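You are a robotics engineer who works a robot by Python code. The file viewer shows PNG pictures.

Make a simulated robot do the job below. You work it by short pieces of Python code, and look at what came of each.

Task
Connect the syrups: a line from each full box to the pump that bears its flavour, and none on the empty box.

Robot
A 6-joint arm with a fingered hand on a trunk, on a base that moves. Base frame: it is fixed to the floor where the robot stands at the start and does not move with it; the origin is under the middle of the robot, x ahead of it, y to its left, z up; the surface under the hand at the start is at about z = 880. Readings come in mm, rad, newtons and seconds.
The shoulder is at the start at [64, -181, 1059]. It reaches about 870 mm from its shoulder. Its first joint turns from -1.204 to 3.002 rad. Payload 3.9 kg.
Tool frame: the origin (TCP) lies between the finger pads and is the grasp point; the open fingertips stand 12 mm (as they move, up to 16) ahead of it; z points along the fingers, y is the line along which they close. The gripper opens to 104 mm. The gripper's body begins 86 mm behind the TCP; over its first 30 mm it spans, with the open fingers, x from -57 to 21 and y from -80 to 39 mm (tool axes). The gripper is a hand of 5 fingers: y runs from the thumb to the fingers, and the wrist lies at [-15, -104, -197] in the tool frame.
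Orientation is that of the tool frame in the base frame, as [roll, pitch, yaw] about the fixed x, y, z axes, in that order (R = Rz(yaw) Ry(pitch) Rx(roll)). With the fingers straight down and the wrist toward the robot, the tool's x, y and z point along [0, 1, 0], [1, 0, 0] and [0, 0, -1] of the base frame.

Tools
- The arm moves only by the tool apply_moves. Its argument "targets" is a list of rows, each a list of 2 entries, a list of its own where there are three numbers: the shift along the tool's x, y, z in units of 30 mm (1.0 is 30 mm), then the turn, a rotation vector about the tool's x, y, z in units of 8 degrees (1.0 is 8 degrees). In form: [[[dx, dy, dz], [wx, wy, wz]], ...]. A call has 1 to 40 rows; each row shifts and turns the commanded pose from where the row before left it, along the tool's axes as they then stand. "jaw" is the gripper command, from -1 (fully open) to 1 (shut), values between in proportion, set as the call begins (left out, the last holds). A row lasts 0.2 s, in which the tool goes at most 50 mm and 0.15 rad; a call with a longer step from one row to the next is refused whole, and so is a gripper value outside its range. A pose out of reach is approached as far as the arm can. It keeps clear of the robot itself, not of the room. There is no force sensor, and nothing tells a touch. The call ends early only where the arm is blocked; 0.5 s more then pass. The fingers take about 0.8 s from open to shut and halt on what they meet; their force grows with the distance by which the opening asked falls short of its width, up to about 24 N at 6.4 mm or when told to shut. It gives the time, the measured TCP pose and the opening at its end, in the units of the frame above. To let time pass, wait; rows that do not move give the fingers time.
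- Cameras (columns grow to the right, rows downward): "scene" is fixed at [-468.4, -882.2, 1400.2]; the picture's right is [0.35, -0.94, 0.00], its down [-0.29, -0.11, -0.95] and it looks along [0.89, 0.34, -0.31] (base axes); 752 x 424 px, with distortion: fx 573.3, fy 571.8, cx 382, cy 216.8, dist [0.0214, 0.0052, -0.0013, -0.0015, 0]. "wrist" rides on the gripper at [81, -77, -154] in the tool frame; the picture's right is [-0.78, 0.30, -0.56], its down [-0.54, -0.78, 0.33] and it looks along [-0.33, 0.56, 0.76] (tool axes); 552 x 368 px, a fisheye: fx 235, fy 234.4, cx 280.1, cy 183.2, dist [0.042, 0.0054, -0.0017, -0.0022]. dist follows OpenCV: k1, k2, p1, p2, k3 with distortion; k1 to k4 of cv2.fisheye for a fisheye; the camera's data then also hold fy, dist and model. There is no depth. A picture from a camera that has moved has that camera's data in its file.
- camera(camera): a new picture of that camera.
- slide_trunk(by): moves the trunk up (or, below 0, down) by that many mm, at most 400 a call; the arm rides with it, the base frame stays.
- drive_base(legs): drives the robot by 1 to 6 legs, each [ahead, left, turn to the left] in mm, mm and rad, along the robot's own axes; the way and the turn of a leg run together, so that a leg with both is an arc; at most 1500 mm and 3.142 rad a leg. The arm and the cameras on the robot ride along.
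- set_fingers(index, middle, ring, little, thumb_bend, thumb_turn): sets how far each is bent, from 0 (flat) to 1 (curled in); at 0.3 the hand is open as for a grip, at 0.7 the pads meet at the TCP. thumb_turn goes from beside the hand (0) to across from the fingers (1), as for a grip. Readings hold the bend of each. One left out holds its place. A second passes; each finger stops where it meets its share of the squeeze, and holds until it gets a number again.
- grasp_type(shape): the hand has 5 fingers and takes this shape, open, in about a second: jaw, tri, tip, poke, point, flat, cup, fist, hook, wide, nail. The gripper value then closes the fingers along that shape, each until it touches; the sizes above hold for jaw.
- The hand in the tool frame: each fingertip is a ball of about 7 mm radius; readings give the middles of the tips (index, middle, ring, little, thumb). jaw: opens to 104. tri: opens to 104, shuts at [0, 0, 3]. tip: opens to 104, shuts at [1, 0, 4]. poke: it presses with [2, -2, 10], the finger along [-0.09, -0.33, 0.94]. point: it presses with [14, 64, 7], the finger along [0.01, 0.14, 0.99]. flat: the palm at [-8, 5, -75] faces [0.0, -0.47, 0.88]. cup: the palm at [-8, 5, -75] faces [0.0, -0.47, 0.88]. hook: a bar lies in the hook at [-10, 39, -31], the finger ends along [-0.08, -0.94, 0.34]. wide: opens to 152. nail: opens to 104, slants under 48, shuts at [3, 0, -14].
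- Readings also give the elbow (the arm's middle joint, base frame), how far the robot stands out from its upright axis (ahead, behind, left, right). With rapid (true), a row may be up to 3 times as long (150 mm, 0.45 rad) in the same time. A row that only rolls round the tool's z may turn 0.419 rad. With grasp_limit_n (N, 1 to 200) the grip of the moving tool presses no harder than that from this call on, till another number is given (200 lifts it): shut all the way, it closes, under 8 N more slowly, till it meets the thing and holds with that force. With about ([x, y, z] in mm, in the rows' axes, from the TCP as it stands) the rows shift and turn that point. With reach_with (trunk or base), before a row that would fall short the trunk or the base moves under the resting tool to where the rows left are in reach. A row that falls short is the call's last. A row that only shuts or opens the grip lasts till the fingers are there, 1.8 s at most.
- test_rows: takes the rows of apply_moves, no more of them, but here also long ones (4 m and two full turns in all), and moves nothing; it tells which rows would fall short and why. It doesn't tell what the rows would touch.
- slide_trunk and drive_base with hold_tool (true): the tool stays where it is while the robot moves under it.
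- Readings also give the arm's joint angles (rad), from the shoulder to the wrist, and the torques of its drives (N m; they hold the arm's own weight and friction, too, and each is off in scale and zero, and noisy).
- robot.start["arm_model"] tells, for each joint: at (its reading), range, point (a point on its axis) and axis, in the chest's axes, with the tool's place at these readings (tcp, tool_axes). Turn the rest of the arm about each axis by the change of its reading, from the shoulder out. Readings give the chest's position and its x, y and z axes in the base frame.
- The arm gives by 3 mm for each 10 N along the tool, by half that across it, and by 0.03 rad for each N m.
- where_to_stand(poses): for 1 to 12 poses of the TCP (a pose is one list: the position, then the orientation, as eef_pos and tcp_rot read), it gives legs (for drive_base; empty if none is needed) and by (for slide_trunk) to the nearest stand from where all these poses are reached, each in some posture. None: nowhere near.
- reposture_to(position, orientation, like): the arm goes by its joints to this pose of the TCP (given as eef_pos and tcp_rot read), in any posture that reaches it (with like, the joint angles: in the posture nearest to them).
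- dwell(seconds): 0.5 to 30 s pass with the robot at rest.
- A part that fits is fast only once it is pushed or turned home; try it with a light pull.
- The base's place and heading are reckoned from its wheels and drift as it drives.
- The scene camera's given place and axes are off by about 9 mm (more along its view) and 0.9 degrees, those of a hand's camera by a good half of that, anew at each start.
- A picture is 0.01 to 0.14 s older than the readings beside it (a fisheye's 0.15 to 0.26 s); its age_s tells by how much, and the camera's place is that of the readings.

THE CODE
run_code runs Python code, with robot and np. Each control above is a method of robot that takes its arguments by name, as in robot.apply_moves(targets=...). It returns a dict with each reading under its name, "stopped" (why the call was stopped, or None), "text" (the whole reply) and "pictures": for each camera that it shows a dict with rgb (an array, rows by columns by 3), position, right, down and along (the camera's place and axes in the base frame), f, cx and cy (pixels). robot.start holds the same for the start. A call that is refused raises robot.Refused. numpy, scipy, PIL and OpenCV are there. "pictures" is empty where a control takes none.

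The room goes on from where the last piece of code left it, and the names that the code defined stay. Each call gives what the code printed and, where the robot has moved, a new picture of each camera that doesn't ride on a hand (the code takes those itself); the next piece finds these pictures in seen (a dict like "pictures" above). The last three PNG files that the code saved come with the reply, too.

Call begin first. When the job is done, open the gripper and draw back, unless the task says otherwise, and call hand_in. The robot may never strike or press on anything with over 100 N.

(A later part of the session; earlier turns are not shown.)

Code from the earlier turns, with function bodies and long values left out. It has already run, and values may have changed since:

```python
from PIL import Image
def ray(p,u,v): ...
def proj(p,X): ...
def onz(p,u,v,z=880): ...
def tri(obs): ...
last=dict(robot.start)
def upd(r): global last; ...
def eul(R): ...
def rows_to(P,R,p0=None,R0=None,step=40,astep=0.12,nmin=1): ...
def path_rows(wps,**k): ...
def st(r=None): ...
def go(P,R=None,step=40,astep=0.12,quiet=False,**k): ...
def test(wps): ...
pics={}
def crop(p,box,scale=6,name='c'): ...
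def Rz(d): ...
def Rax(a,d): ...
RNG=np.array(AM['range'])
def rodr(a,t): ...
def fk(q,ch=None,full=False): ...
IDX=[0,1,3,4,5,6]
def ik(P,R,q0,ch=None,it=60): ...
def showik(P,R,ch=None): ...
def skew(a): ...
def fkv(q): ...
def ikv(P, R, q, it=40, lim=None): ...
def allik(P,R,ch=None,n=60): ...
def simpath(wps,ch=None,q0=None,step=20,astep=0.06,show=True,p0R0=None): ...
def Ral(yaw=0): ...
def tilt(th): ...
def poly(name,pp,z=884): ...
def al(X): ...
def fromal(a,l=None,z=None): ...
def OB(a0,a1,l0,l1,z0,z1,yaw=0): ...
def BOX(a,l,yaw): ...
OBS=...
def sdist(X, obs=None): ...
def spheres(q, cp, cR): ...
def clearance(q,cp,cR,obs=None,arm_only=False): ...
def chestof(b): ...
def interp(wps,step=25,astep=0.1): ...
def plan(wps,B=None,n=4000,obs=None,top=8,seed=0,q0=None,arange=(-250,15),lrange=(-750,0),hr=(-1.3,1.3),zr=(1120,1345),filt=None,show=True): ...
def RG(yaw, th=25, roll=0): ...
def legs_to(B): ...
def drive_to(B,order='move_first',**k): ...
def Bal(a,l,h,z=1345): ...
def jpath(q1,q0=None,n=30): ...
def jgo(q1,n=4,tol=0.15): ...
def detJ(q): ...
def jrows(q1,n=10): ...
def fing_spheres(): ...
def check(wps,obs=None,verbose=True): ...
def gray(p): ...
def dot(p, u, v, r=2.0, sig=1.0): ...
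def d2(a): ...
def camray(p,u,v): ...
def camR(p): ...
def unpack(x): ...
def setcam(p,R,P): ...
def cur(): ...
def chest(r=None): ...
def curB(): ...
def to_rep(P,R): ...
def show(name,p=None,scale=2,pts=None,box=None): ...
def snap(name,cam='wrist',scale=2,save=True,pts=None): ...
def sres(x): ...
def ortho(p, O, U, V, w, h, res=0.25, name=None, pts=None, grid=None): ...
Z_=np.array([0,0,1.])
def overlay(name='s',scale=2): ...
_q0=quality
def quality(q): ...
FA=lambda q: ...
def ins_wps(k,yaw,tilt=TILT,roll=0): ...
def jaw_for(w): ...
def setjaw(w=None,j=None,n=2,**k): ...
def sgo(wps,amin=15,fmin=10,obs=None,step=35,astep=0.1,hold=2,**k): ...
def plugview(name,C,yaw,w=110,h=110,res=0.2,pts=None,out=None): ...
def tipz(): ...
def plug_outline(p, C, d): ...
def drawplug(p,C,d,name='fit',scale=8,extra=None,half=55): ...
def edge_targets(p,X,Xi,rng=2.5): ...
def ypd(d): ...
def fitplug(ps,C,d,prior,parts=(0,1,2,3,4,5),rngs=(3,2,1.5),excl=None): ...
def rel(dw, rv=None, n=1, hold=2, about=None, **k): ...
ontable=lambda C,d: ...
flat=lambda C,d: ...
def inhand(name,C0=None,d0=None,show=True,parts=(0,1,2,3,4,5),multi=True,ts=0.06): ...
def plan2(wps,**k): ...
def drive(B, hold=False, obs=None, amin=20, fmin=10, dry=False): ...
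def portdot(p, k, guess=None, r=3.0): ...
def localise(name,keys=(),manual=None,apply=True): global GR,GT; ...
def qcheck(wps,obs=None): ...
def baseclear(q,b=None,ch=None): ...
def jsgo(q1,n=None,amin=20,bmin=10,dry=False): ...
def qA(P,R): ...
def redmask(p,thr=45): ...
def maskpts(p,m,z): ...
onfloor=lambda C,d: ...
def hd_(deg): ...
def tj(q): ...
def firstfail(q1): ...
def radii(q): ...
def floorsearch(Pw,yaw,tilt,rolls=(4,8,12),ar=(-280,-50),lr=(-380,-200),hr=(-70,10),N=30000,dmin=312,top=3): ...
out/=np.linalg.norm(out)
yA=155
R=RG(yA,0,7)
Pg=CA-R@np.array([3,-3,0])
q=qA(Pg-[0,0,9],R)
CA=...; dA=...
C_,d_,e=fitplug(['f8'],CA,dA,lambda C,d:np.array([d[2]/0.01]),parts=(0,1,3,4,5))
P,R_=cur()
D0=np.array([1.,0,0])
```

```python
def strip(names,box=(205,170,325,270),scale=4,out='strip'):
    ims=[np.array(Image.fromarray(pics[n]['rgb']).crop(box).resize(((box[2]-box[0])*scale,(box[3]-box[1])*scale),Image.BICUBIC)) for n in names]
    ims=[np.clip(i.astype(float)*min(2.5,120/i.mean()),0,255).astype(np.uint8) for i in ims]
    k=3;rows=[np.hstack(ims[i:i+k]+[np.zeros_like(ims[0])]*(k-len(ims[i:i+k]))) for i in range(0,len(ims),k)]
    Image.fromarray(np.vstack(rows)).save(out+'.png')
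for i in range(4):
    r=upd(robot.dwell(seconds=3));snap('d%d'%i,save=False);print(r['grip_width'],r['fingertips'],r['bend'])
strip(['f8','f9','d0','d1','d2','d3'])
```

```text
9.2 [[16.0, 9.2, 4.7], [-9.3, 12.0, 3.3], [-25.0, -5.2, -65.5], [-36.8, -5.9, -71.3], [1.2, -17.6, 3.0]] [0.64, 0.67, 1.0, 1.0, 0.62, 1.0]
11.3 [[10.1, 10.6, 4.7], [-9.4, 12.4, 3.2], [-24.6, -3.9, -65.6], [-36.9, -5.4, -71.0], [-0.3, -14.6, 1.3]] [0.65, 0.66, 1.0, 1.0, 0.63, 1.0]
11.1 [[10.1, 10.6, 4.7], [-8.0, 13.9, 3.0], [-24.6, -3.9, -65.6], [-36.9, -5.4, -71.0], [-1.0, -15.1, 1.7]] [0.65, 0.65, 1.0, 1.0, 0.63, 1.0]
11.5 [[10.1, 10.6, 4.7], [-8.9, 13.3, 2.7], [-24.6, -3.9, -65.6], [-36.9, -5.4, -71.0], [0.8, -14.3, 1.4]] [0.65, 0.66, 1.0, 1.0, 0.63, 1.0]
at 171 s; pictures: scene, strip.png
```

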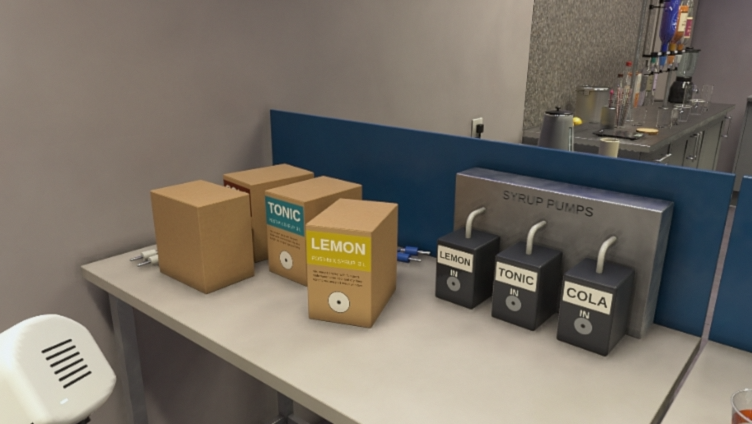

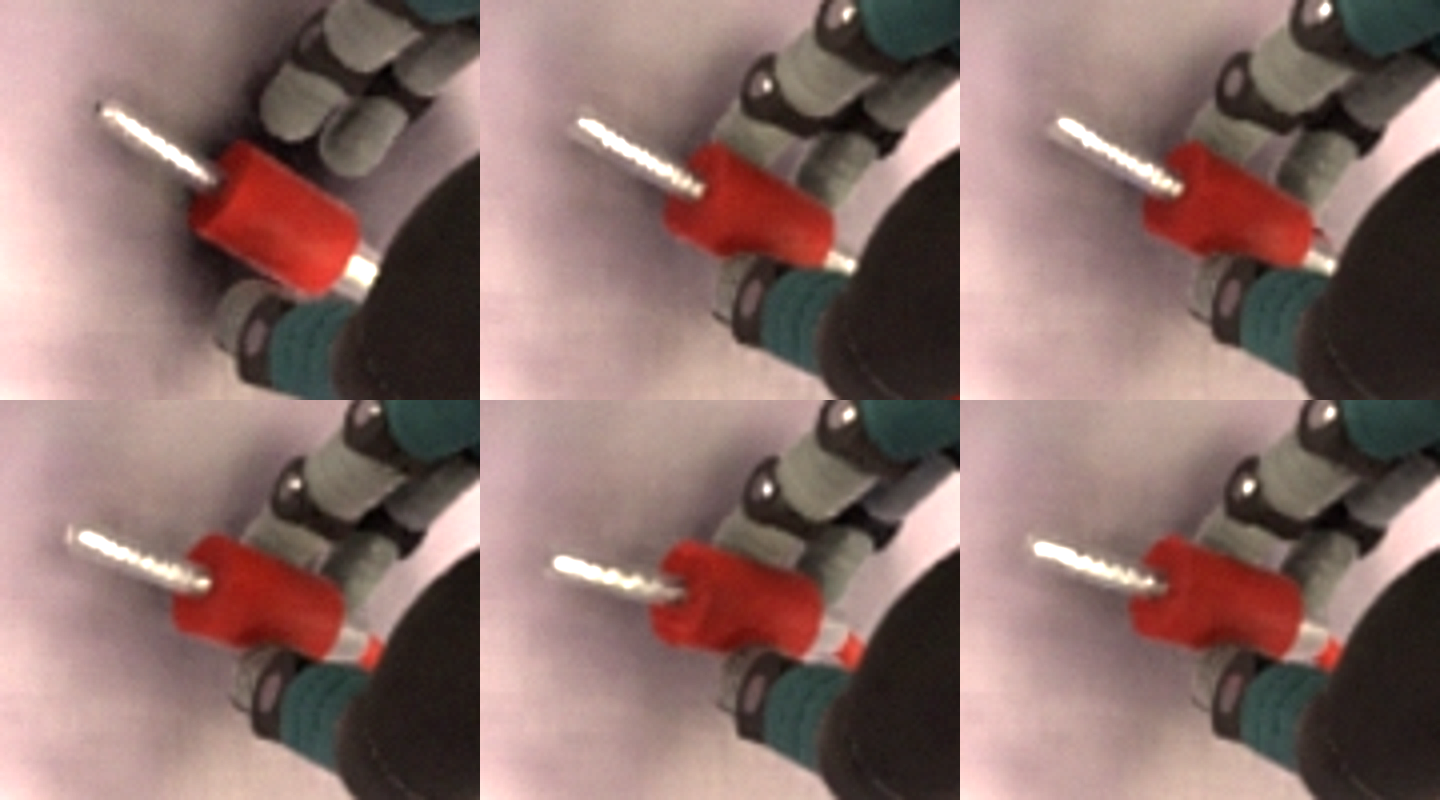

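```python
setjaw(j=1,n=3,grasp_limit_n=10)
for i in range(6):
    r=upd(robot.dwell(seconds=2.5));snap('d%d'%i,save=False);print(r['grip_width'],r['fingertips'][0],r['fingertips'][1],r['fingertips'][4],r['bend'])
strip(['d0','d1','d2','d3','d4','d5'])
```

```text
jaw w 11.4 [10.1, 10.6, 4.7] [-7.5, 13.1, 2.8] [-1.7, -15.6, 2.8]
12.3 [9.5, 10.8, 5.3] [-7.5, 13.1, 2.8] [-0.2, -16.7, 3.6] [0.65, 0.66, 1.0, 1.0, 0.63, 1.0]
12.3 [10.2, 10.7, 5.0] [-7.5, 13.1, 2.8] [0.1, -17.5, 3.0] [0.64, 0.66, 1.0, 1.0, 0.63, 1.0]
12.3 [10.2, 10.7, 5.0] [-7.5, 13.1, 2.8] [0.1, -17.5, 3.0] [0.64, 0.66, 1.0, 1.0, 0.63, 1.0]
12.1 [10.2, 10.7, 5.0] [-9.4, 13.9, 3.1] [-1.1, -16.0, 3.2] [0.64, 0.66, 1.0, 1.0, 0.63, 1.0]
12.1 [10.2, 10.7, 5.0] [-9.4, 13.9, 3.1] [-1.1, -16.0, 3.2] [0.64, 0.66, 1.0, 1.0, 0.63, 1.0]
12.1 [10.2, 10.7, 5.0] [-9.4, 13.9, 3.1] [-1.1, -16.0, 3.2] [0.65, 0.66, 1.0, 1.0, 0.63, 1.0]
at 187 s; pictures: scene, strip.png
```

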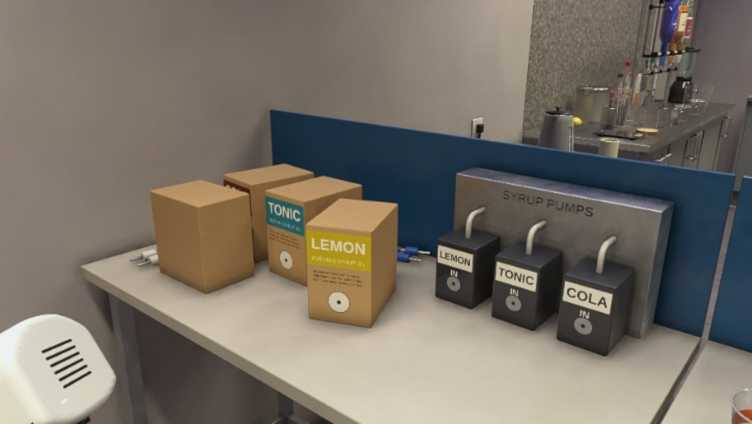

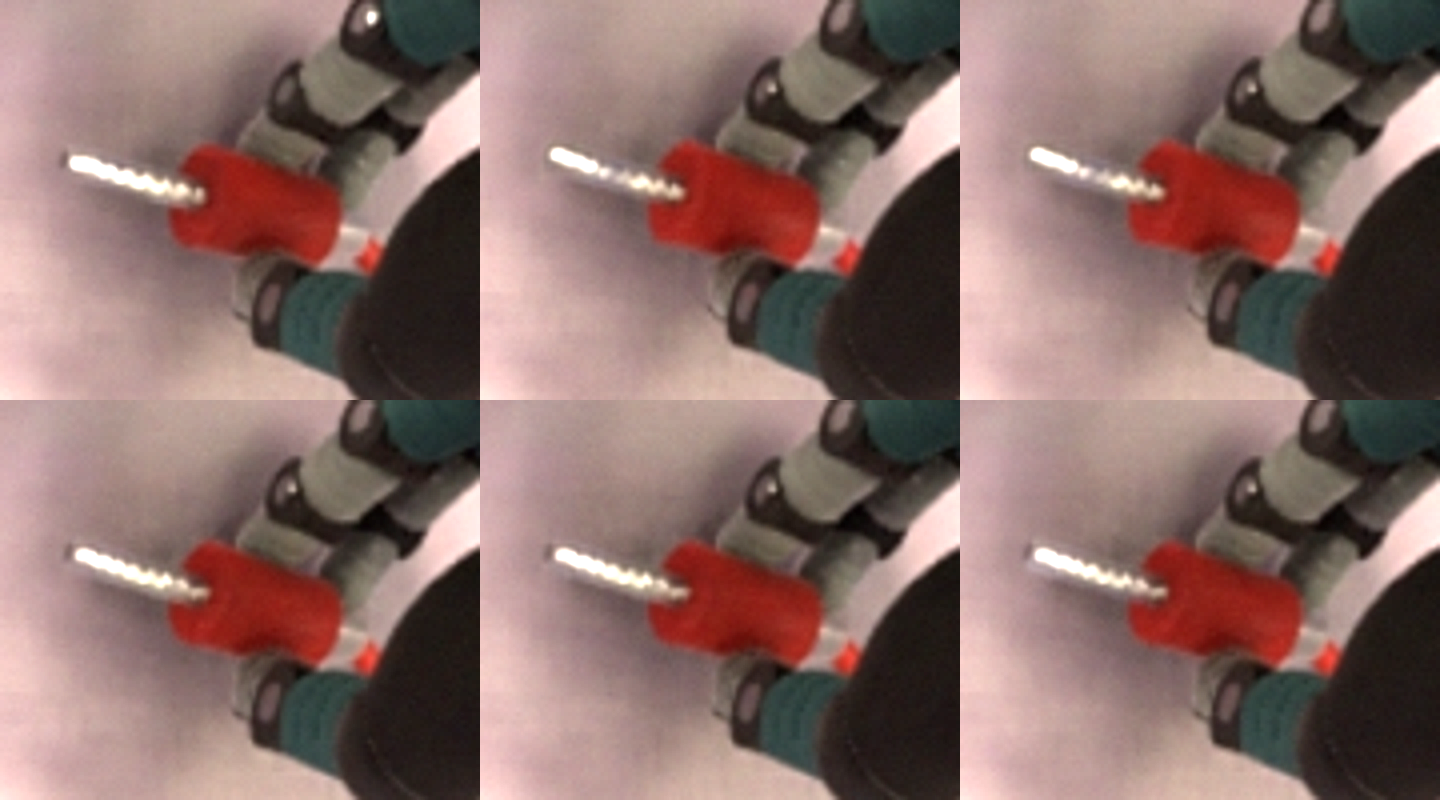

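```python
def tips(): r=last;print(' w',r['grip_width'],r['fingertips'][0],r['fingertips'][1],r['fingertips'][4])
P=cur()[0]
if sgo([(P+out*40+[0,0,70],RG(150,5,12)),(fromal(-30,-760,220),RG(120,20,15))],step=20,astep=0.06):
    snap('d0');tips()
    if sgo([(fromal(30,-800,400),RG(90,45,15))],step=20,astep=0.06):
        snap('d1');tips();strip(['d5','d0','d1'])
```

```text
chk ok True s 0.20 m 0.62 arm {} fing {'floor': 24} [ 0.28  0.64  1.47  1.18 -1.23 -0.89]
 at [ -29.9 -758.2  221.2] err [0.1 1.8 1.2] rot err deg [-0.1 -0.2  0.3] w 12.1
 w 12.1 [10.2, 10.7, 5.0] [-9.4, 13.9, 3.1] [-1.1, -16.0, 3.2]
 chk ok True s 0.18 m 0.78 arm {} fing {} [ 0.17  1.2   1.58  2.06 -1.04 -0.3 ]
 at [  29.6 -800.5  398.1] err [-0.4 -0.5 -1.9] rot err deg [ 0.1  0.4 -0.3] w 12.2
 w 12.2 [10.2, 10.7, 5.0] [-9.4, 13.9, 3.1] [-1.1, -16.0, 3.2]
at 195 s; pictures: scene, d0.png, d1.png, strip.png
```

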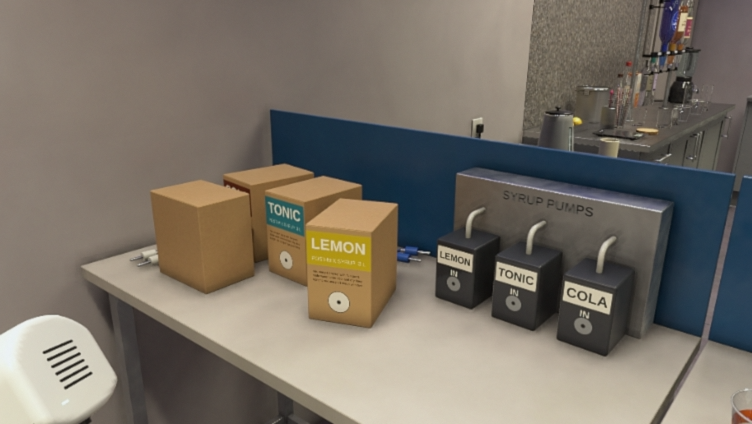

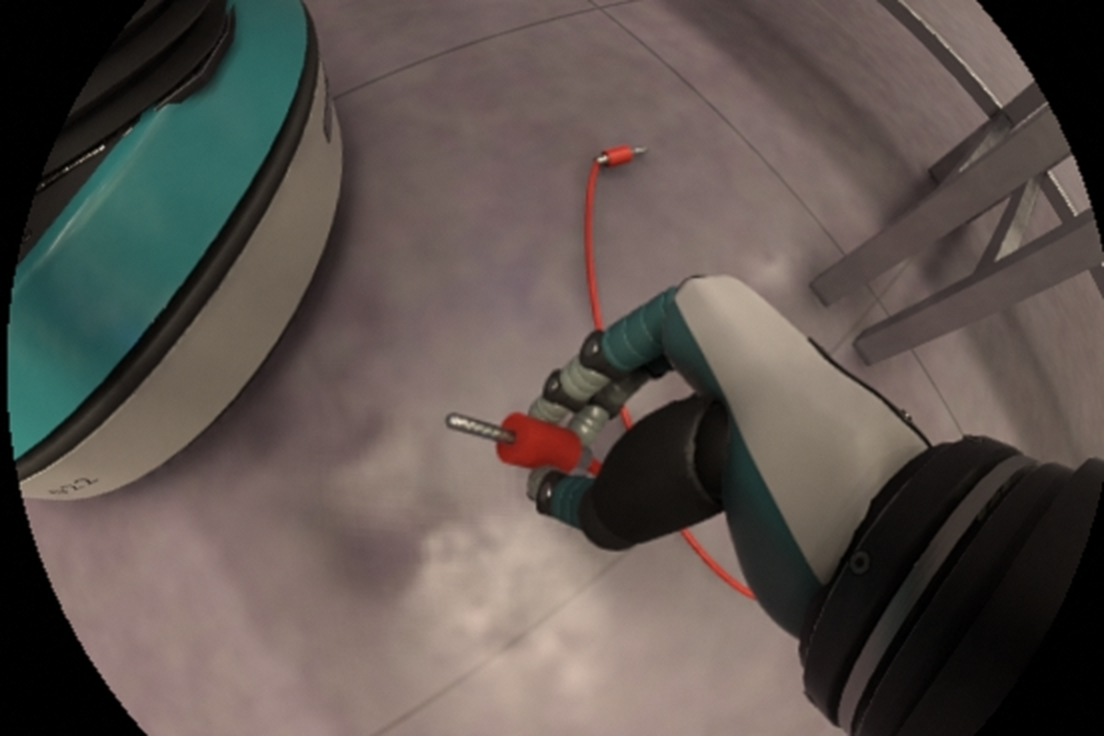

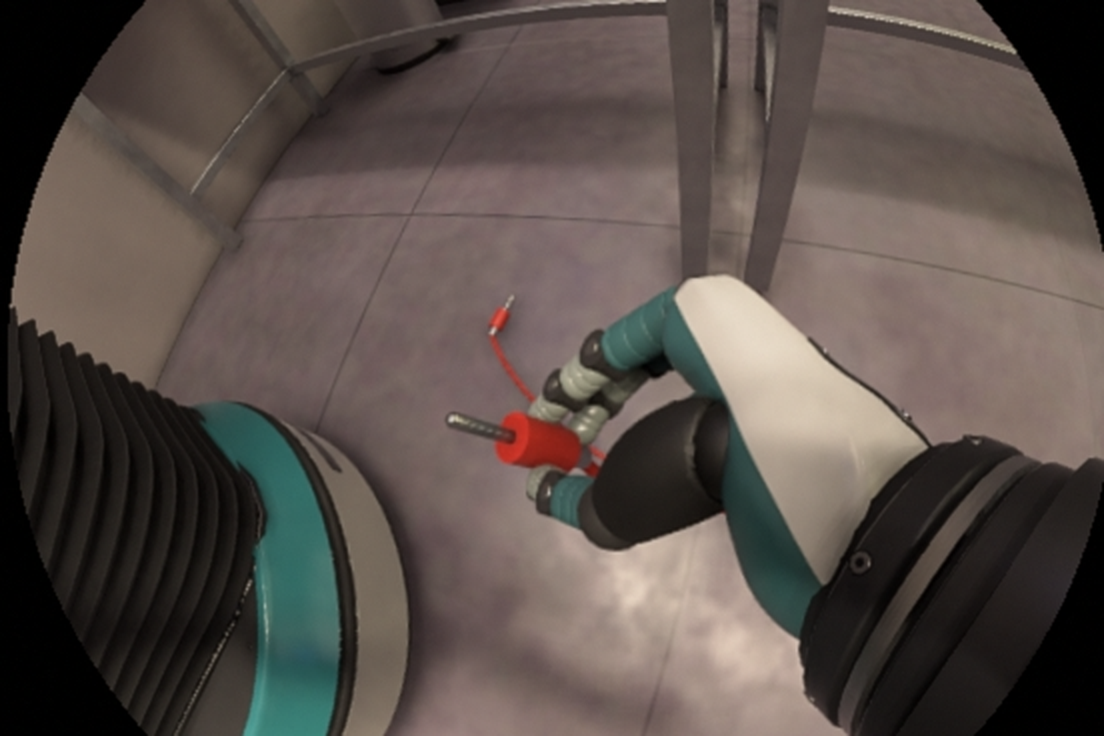

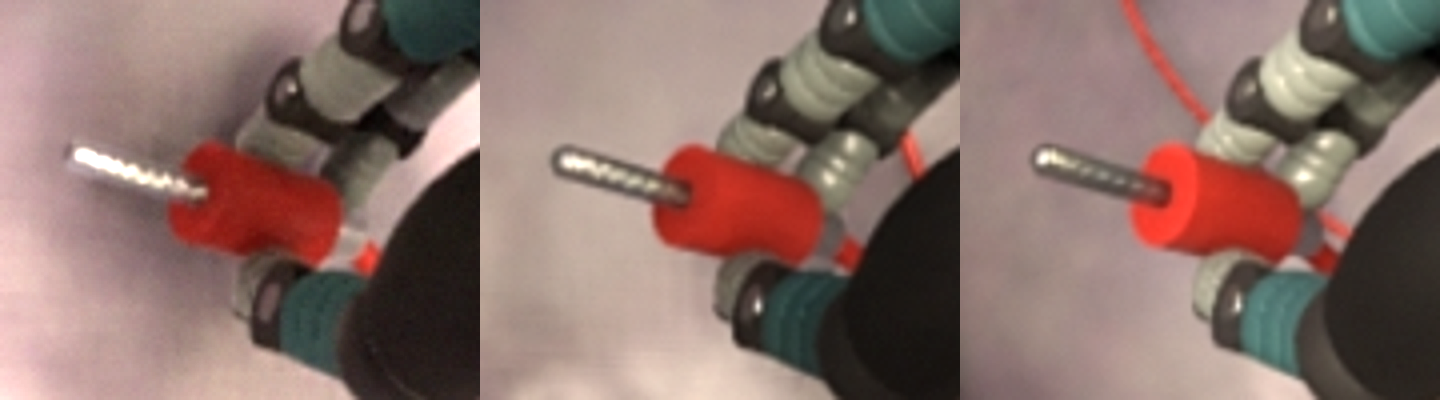

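```python
for P in (fromal(120,-780,480),fromal(150,-760,560),fromal(150,-800,650)):
  for yw,tl in ((30,60),(0,70),(-20,80),(10,85)):
    q=qA(P,RG(yw,tl,0))
    if q is not None:
        qq=np.array(last['joint angles']);path=qq+(q-qq)*np.linspace(0,1,20)[:,None];Rr=chest()[1]@fkv(path)[1]
        print(al(P),yw,tl,np.array2string(q[IDX],precision=2),'s %.2f m %.2f'%tuple(x.min() for x in quality(path)),'det',detJ(path).max().round(2),'xup min %.2f'%Rr[:,2,0].min())
```

```text
[ 120. -780.  480.] 10 85 [-0.14  0.76  1.73 -1.85 -0.58 -2.13] s 0.18 m 0.79 det -0.35 xup min -0.37
[ 150. -760.  560.] 0 70 [-0.03  0.4   2.25 -0.73 -0.72  2.49] s 0.16 m 0.26 det -0.19 xup min 0.36
[ 150. -760.  560.] -20 80 [ 0.09  0.04  2.09 -1.26 -0.77  2.79] s 0.18 m 0.18 det -0.41 xup min 0.33
[ 150. -760.  560.] 10 85 [-0.16  0.8   1.99 -1.41 -0.59 -2.6 ] s 0.16 m 0.40 det -0.22 xup min -0.35
[ 150. -800.  650.] -20 80 [ 0.22  0.22  2.32 -0.89 -1.03  2.45] s 0.18 m 0.19 det -0.27 xup min 0.36
at 195 s; pictures: none, as the robot has not moved
```

```python
rs=np.random.RandomState(0);N=400000
q=rs.uniform(RNG[:,0]+0.1,RNG[:,1]-0.1,(N,7));q[:,2]=0;q[:,0]=rs.uniform(1.8,2.85,N);q[:,1]=rs.uniform(-0.3,1.0,N);q[:,3]=rs.uniform(0.15,0.8,N);q[:,5]=rs.uniform(-1.5,-0.25,N)
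p,R,pts,axs=fkv(q);p=p+[-31,-4,1347]
k=(R[:,2,0]>0.45)&(p[:,2]>1980)&(np.hypot(p[:,0],p[:,1])>480);q,p,R=q[k],p[k],R[k];s,m=_q0(q);dj=detJ(q)
k=(s>0.07)&(dj<0);q,p,R,s=q[k],p[k],R[k],s[k]
for x0 in (0.45,0.6,0.75,0.9):
    i=np.where(R[:,2,0]>x0)[0];i=i[np.argsort(-p[i,2])][:4]
    for j in i:print(x0,p[j],'r %.0f'%np.hypot(*p[j,:2]),'xup %.2f s %.2f'%(R[j,2,0],s[j]),np.array2string(q[j][IDX],precision=2),R[j,:,2].round(2).tolist())
```

```text
0.45 [  53.4 -482.9 2138.6] r 486 xup 0.50 s 0.08 [ 2.79  0.39  0.3  -2.32 -0.39  2.7 ] [0.34, -0.4, 0.85]
0.45 [  28.5 -493.2 2134.5] r 494 xup 0.60 s 0.08 [ 2.84  0.39  0.3  -2.45 -0.36  2.02] [0.25, -0.75, 0.62]
0.45 [ 158.4 -464.5 2132. ] r 491 xup 0.49 s 0.12 [ 2.77  0.27  0.44 -0.42 -0.56  1.81] [0.5, 0.16, 0.85]
0.45 [  99.3 -485.5 2131.6] r 496 xup 0.54 s 0.10 [ 2.8   0.29  0.42 -0.76 -0.45  1.54] [0.62, -0.08, 0.78]
0.6 [  28.5 -493.2 2134.5] r 494 xup 0.60 s 0.08 [ 2.84  0.39  0.3  -2.45 -0.36  2.02] [0.25, -0.75, 0.62]
0.6 [  23.7 -485.9 2127.9] r 487 xup 0.62 s 0.10 [ 2.82  0.29  0.43 -1.48 -0.45  1.76] [0.5, -0.46, 0.74]
0.6 [  57.9 -499.4 2125.2] r 503 xup 0.60 s 0.09 [ 2.75  0.37  0.35 -2.11 -0.44  2.37] [0.37, -0.52, 0.77]
0.6 [ 176.1 -464.7 2124.6] r 497 xup 0.63 s 0.08 [ 2.81  0.25  0.33 -0.62 -0.51  1.23] [0.8, -0.07, 0.6]
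0.75 [  50.6 -477.9 2115. ] r 481 xup 0.76 s 0.08 [ 2.8   0.28  0.25 -2.09 -0.71  2.07] [0.32, -0.73, 0.6]
0.75 [ 152.2 -462.4 2101.2] r 487 xup 0.78 s 0.15 [ 2.74  0.19  0.47 -0.99 -0.8   1.59] [0.76, -0.31, 0.58]
0.75 [ 209.3 -444.4 2100.3] r 491 xup 0.78 s 0.11 [ 2.76  0.17  0.36 -0.83 -0.85  1.8 ] [0.78, -0.12, 0.61]
0.75 [ 144.  -499.7 2098.5] r 520 xup 0.81 s 0.08 [ 2.79  0.24  0.24 -1.44 -0.72  1.83] [0.67, -0.52, 0.53]
0.9 [ 151.  -480.9 2066.3] r 504 xup 0.92 s 0.09 [ 2.82  0.17  0.25 -1.32 -1.01  1.64] [0.74, -0.58, 0.33]
0.9 [  41.5 -482.6 2065.7] r 484 xup 0.91 s 0.14 [ 2.79  0.19  0.41 -1.66 -0.98  1.57] [0.47, -0.82, 0.34]
0.9 [ 305.6 -384.1 2062.2] r 491 xup 0.90 s 0.07 [ 2.74  0.08  0.25 -0.81 -0.99  1.51] [0.96, -0.13, 0.26]
0.9 [ 117.3 -495.7 2059.3] r 509 xup 0.92 s 0.12 [ 2.81  0.18  0.34 -1.32 -1.01  1.44] [0.71, -0.65, 0.27]
at 195 s; pictures: none, as the robot has not moved
```

```python
def lineinfo(q1):
    qq=np.array(last['joint angles']);path=qq+(np.array(q1)-qq)*np.linspace(0,1,9)[:,None];cp,cR=chest();p,R=fkv(path)[:2];p=p@cR.T+cp;R=cR@R;b=curB()
    for a,r_ in zip(p,R):print('  ',al(a),'r %.0f xup %.2f'%(np.hypot(a[0]-b[0],a[1]-b[1]),r_[2,0]))
q1=np.array([0.25,0.45,0,1.75,-0.9,-0.85,2.3])
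qm=np.array([0.15,0.8,0,1.7,0.6,-0.8,1.1])
lineinfo(q1);jsgo(q1,dry=True)
```

```text
[  31.5 -799.   401.6] r 571 xup 0.68
   [  22.7 -822.1  360.4] r 586 xup 0.53
   [  24.5 -848.5  331.7] r 611 xup 0.36
   [  36.  -875.5  317.3] r 640 xup 0.22
   [  55.6 -899.7  318.8] r 670 xup 0.17
   [  80.8 -917.4  336.6] r 698 xup 0.21
   [ 108.9 -924.6  369.8] r 718 xup 0.33
   [ 136.9 -917.8  415.4] r 727 xup 0.51
   [ 162.5 -895.   468.7] r 723 xup 0.69
 jchk {} s 0.18 m 0.70 det -0.64 -0.49 tcp end [ 162.5 -895.   468.7] zmin 316.0
NOT MOVED
at 195 s; pictures: scene
```

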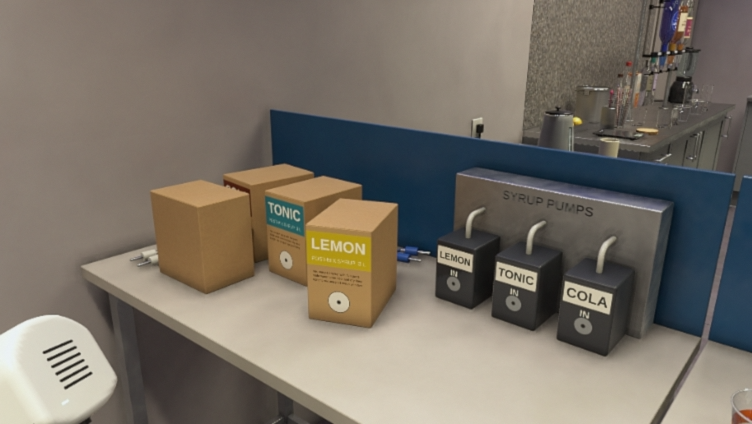

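```python
if jsgo(q1,n=34):
    snap('d2');tips()
    for by in (230,220):
        r=upd(robot.slide_trunk(by=by));print(al(cur()[0]),r['joint angles'],r['stopped'],r['trunk travel left (down, up)']);tips()
        if r['stopped']:break
    snap('d3');strip(['d1','d2','d3'])
```

```text
jchk {} s 0.18 m 0.70 det -0.64 -0.49 tcp end [ 162.5 -895.   468.7] zmin 316.0
 at [ 162.3 -894.6  468.2] [0.25, 0.445, 0.0, 1.752, -0.911, -0.85, 2.302] None []
 w 12.1 [10.2, 10.7, 5.0] [-9.4, 13.9, 3.1] [-1.1, -16.0, 3.2]
[ 161.2 -895.1  695.3] [0.188, 0.309, 0.0, 1.272, -1.126, -0.667, 2.407] None [-230.0, 227.0]
 w 12.8 [10.2, 10.7, 5.0] [-9.1, 12.4, 3.2] [1.6, -16.4, 2.4]
[ 160.3 -895.6  915.2] [0.178, 0.284, 0.0, 1.103, -1.211, -0.623, 2.47] None [-450.0, 7.0]
 w 13.1 [10.2, 10.7, 5.0] [-8.9, 12.6, 3.0] [-0.5, -16.3, 1.4]
at 210 s; pictures: scene, d2.png, d3.png, strip.png
```

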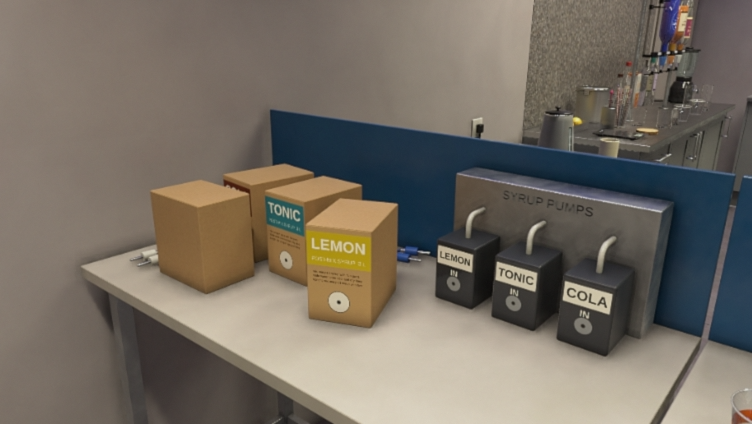

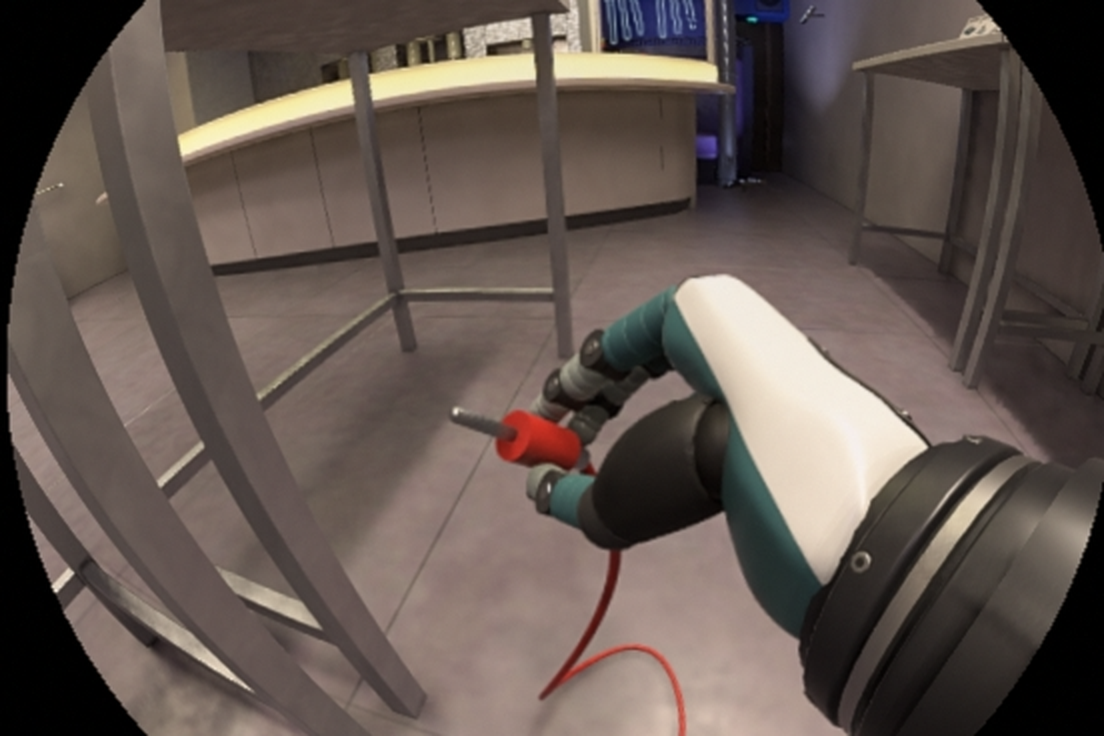

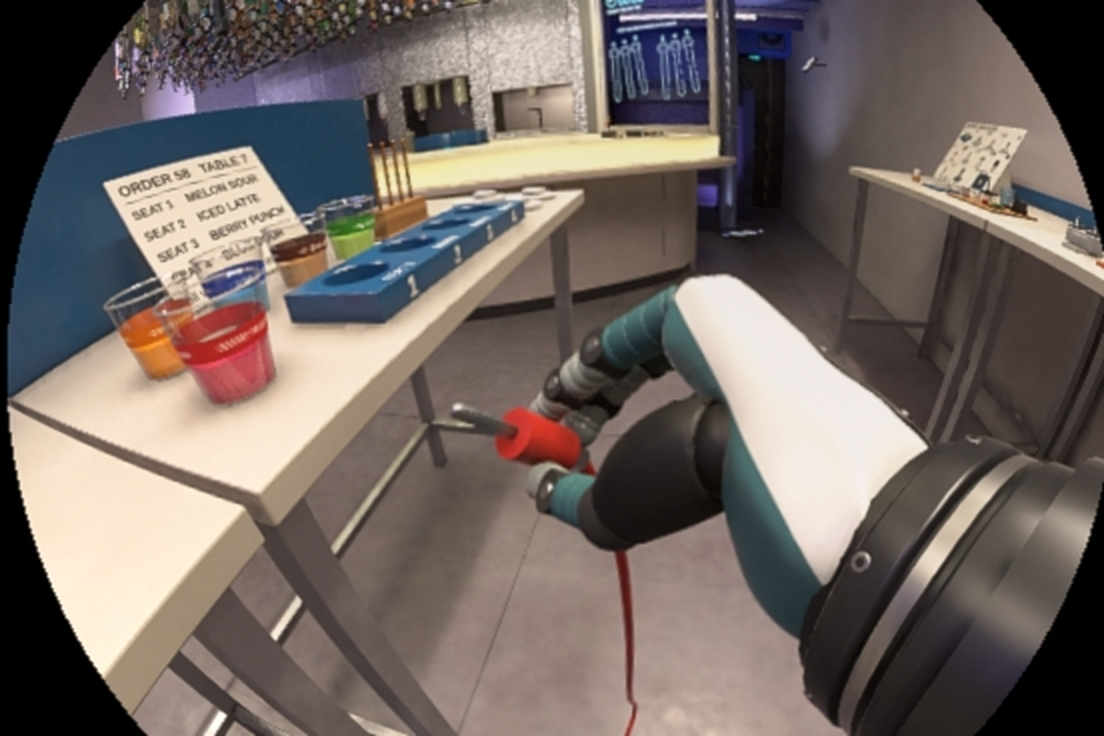

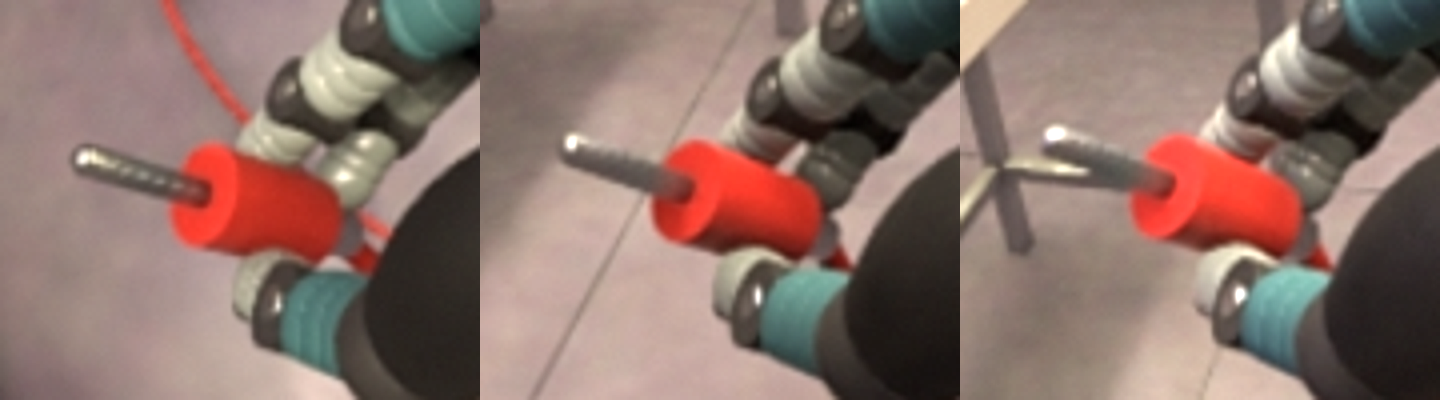

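```python
OBS['ceil']=OB(-3000,3000,-3000,3000,2400,2500)
wps=[]
for z,a,l,yw,tl in [(1100,150,-870,-25,75),(1350,140,-850,-25,85),(1600,120,-850,-25,90),(1800,70,-840,-35,100),(1950,0,-820,-40,110),(2050,-80,-790,-45,120),(2095,-130,-780,-45,128)]:
    wps.append((fromal(a,l,z),RG(yw,tl,0)))
ok,qs=simpath(wps);print(quality(qs)[0].min(),detJ(qs).max())
```

```text
wp [-141.4 -871.4 1100. ] [ 0.15  0.27  0.    1.68 -0.84 -0.96  2.5 ] elbow [-428.9 -474.2 1034.8]
 wp [-144.4 -849.3 1350. ] [ 0.54  0.26  0.    2.02 -0.65 -1.32  2.03] elbow [-334.6 -538.5 1087.4]
 wp [-163.3 -842.8 1600. ] [ 1.27  0.21  0.    1.8  -0.6  -1.55  1.66] elbow [-219.2 -597.7 1279.7]
 wp [-207.3 -817.  1800. ] [ 1.8   0.1   0.    1.3  -0.89 -1.38  1.7 ] elbow [-203.1 -567.8 1448.4]
 wp [-267.  -775.3 1950. ] [ 2.21  0.08  0.    0.81 -1.06 -1.19  1.88] elbow [-253.5 -523.  1566.6]
 wp [-332.8 -720.9 2050. ] [ 2.57  0.08  0.    0.3  -1.31 -1.01  2.17] elbow [-330.2 -468.2 1640.1]
 FAIL at [-365.9 -701.6 2083.8] err 0.116 jump 0.13 [ 2.78  0.11  0.    0.03 -1.48 -0.89  2.42]
0.016734063116545662 -0.08976711719050309
at 210 s; pictures: none, as the robot has not moved
```

```python
if sgo(wps[:3],step=25,astep=0.05):
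    snap('d4');tips();strip(['d2','d3','d4'])
```

```text
chk ok True s 0.21 m 0.46 arm {} fing {} [ 1.28  0.2   1.79 -0.61 -1.55  1.65]
 at [ 122.5 -848.  1601.5] err [2.5 2.  1.5] rot err deg [-0.2  0.2  0.3] w 12.1
 w 12.1 [10.2, 10.7, 5.0] [-8.9, 12.6, 3.0] [0.4, -14.2, 2.0]
at 220 s; pictures: scene, d4.png, strip.png
```

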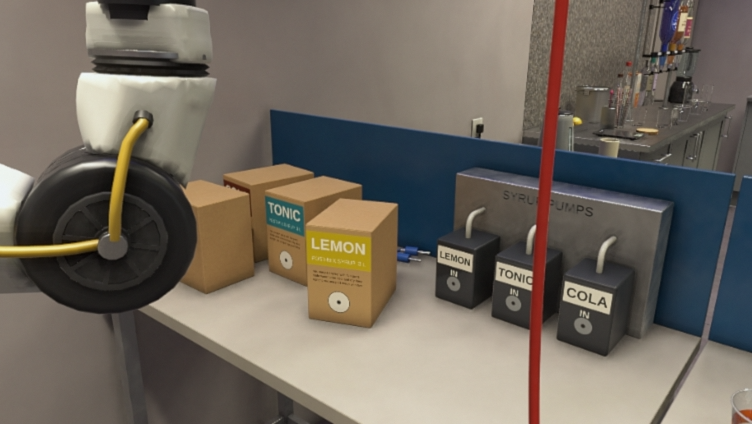

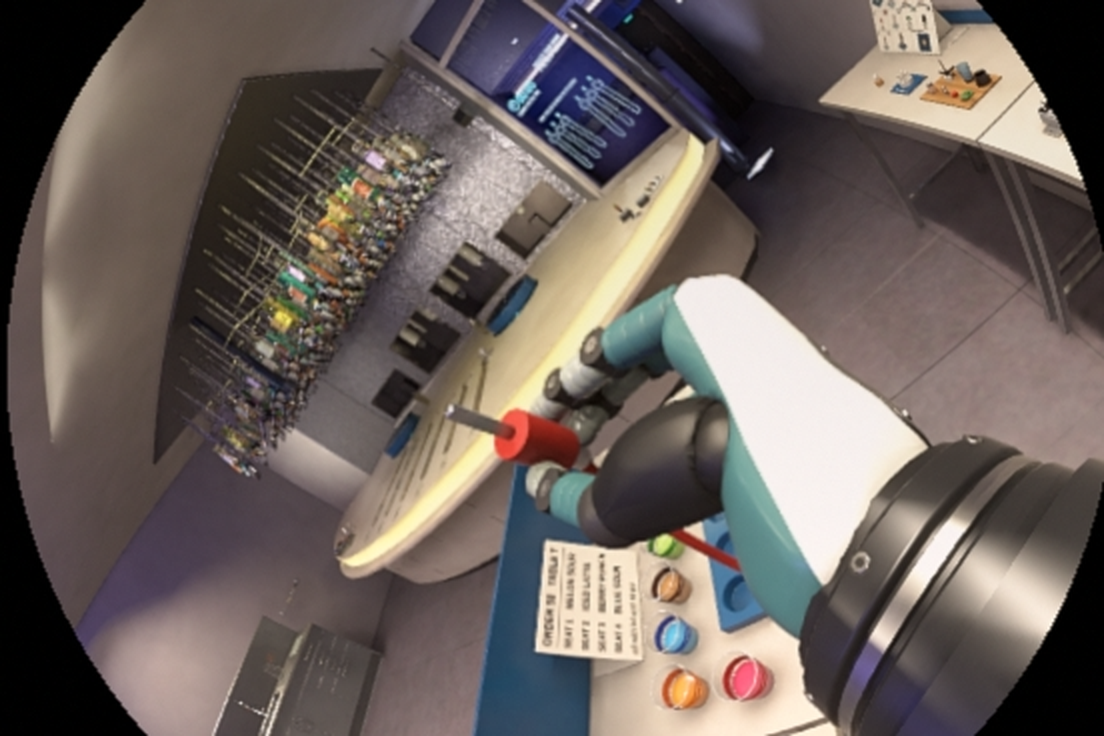

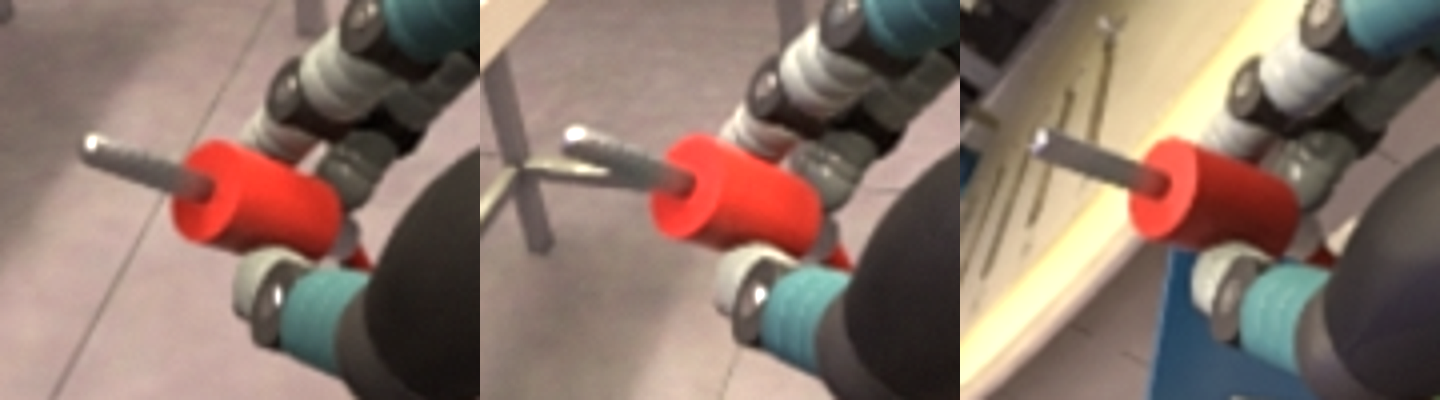

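```python
if sgo(wps[3:5],step=20,astep=0.04):
    qtop=np.array([2.72,0.19,0,0.47,-1.0,-0.8,1.62]);lineinfo(qtop)
    jsgo(qtop,n=16);tips();snap('d5');strip(['d3','d4','d5'])
```

```text
chk ok True s 0.27 m 0.45 arm {} fing {} [ 2.22  0.07  0.8  -1.07 -1.19  1.87]
 at [  -0.8 -818.3 1949.9] err [-0.8  1.7 -0.1] rot err deg [-0.2  0.1 -0.4] w 12.0
   [  -0.1 -811.5 1952.7] r 566 xup 0.94
   [ -24.7 -810.7 1976.6] r 555 xup 0.93
   [ -50.5 -809.7 1998.9] r 544 xup 0.91
   [ -77.6 -808.4 2019.5] r 533 xup 0.90
   [-105.9 -806.8 2038.4] r 522 xup 0.88
   [-135.1 -805.  2055.5] r 513 xup 0.86
   [-165.3 -803.  2070.8] r 504 xup 0.83
   [-196.2 -800.8 2084.2] r 498 xup 0.81
   [-227.8 -798.5 2095.8] r 492 xup 0.78
 jchk {} s 0.15 m 0.25 det -1.36 -0.67 tcp end [-227.8 -798.5 2095.8] zmin 1953.0
 at [-227.4 -805.9 2091.7] [2.716, 0.19, 0.0, 0.466, -1.005, -0.801, 1.637] None []
 w 13.9 [10.2, 12.2, 4.3] [-9.4, 13.4, 1.7] [-0.7, -15.8, 2.0]
at 234 s; pictures: scene, d5.png, strip.png
```

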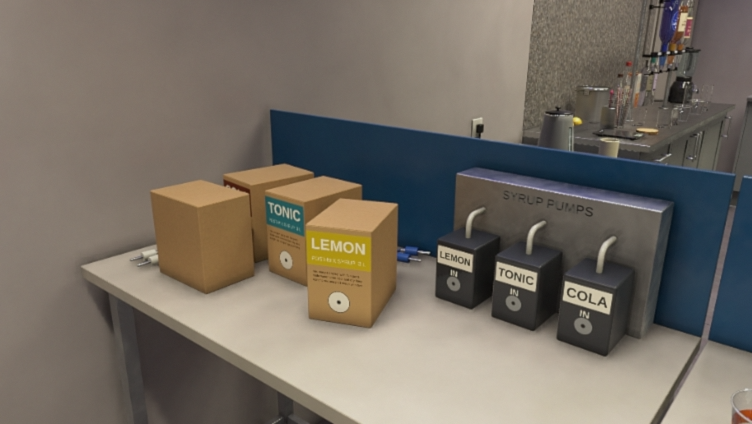

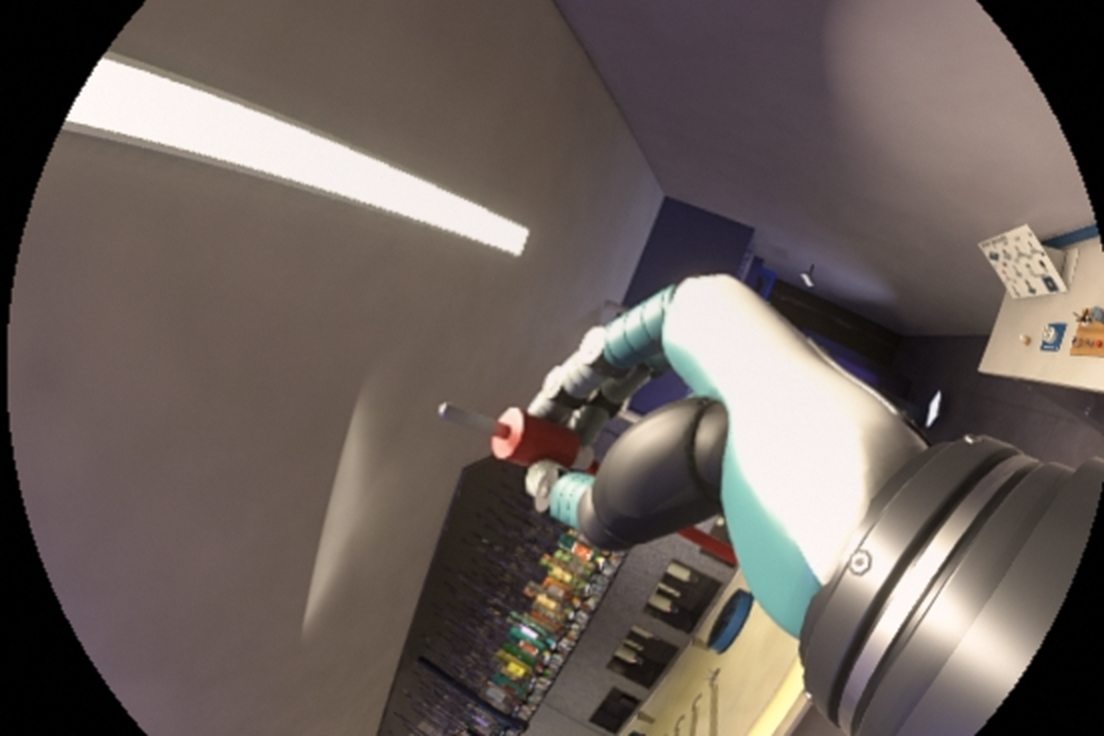

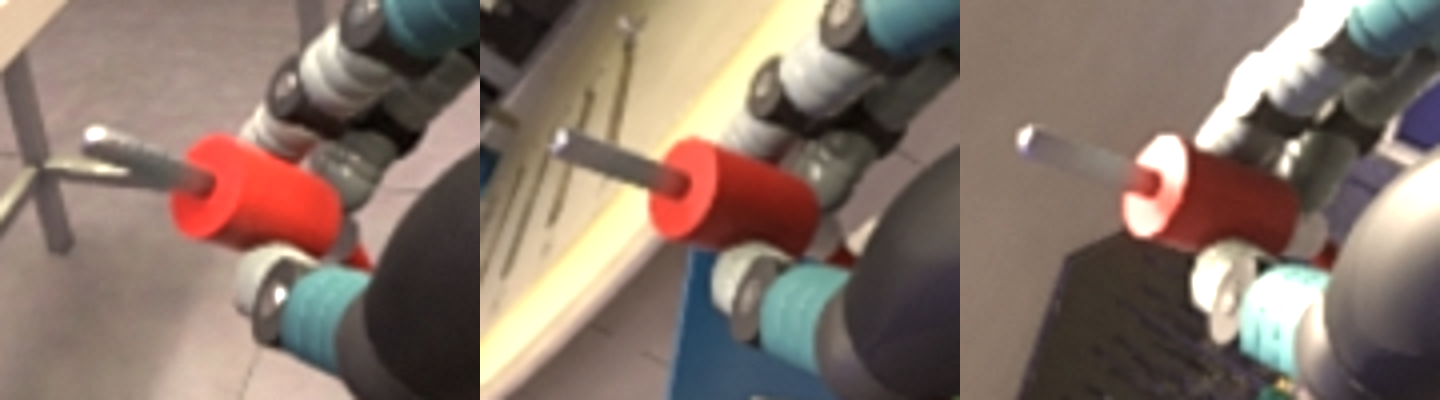

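```python
for a in [(555,2),(610,100),(665,197)]:
    o,d=ray(pics['d5'],*d2(a));o,d=al(o),al(d);print(o+d*(-1300-o[0])/d[0])
for a in [(85,90),(300,170),(525,240)]: print(al(ray(pics['d5'],*d2(a))[1]).round(2).tolist())
for l in (-440,-570):
    drive(Bal(-258,l,curB()[2]))
tips()
for h in (5,25,45,60,72):
    if not drive(Bal(*al([*curB()[:2],0])[:2],hd_(h))):break
r=upd(robot.dwell(seconds=3));tips();snap('d6');strip(['d4','d5','d6'])
```

```text
[-1300.  -2089.3  3101. ]
[-1300.  -2983.3  3126.6]
[-1300.  -4866.6  3103.9]
[-0.05, -0.16, 0.99]
[-0.02, -0.57, 0.82]
[-0.03, -0.88, 0.47]
 drive chk s 0.15 m 0.25 {} {} tcp end [-223.8 -932.3 2096.5] [ 2.72  0.19  0.47 -1.   -0.8   1.64]
 base [-260.  -443.2] -0.609 tcp [-229.5 -938.2 2091.6] stop None w 13.2
 drive chk s 0.15 m 0.25 {} {} tcp end [ -223.6 -1060.5  2096.5] [ 2.71  0.19  0.47 -1.   -0.8   1.64]
 base [-260.6 -573.8] -0.616 tcp [ -228.9 -1068.9  2092.9] stop None w 13.2
 w 13.2 [10.1, 11.0, 5.3] [-9.4, 13.4, 1.7] [-0.7, -15.0, 1.6]
 drive chk s 0.15 m 0.25 {} {} tcp end [  -55.  -1018.8  2096.7] [ 2.72  0.18  0.47 -1.01 -0.81  1.64]
 base [-256.8 -571.8] -0.238 tcp [  -47.7 -1025.1  2092.6] stop None w 12.6
 drive chk s 0.15 m 0.25 {} {} tcp end [  90.  -920.9 2096.9] [ 2.72  0.19  0.47 -1.01 -0.8   1.64]
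 base [-261.1 -571.6] 0.107 tcp [  93.  -926.8 2091.3] stop None w 12.6
 drive chk s 0.15 m 0.25 {} {} tcp end [ 184.2 -781.1 2097.2] [ 2.72  0.19  0.47 -1.01 -0.8   1.64]
 base [-256.2 -570.5] 0.463 tcp [ 194.2 -781.8 2092.3] stop None w 12.5
 drive chk s 0.15 m 0.25 {} {} tcp end [ 228.1 -657.6 2097.5] [ 2.72  0.19  0.47 -1.01 -0.8   1.64]
 base [-261.2 -571. ] 0.716 tcp [ 233.3 -660.1 2093.4] stop None w 11.8
 drive chk s 0.15 m 0.25 {} {} tcp end [ 230.7 -555.5 2096. ] [ 2.72  0.19  0.47 -1.01 -0.8   1.64]
 base [-263.3 -572.3] 0.932 tcp [ 241.2 -555.1 2092.3] stop None w 12.8
 w 12.8 [8.6, 11.1, 4.9] [-10.5, 12.6, 2.7] [-0.6, -15.8, 1.5]
at 253 s; pictures: scene, d6.png, strip.png
```

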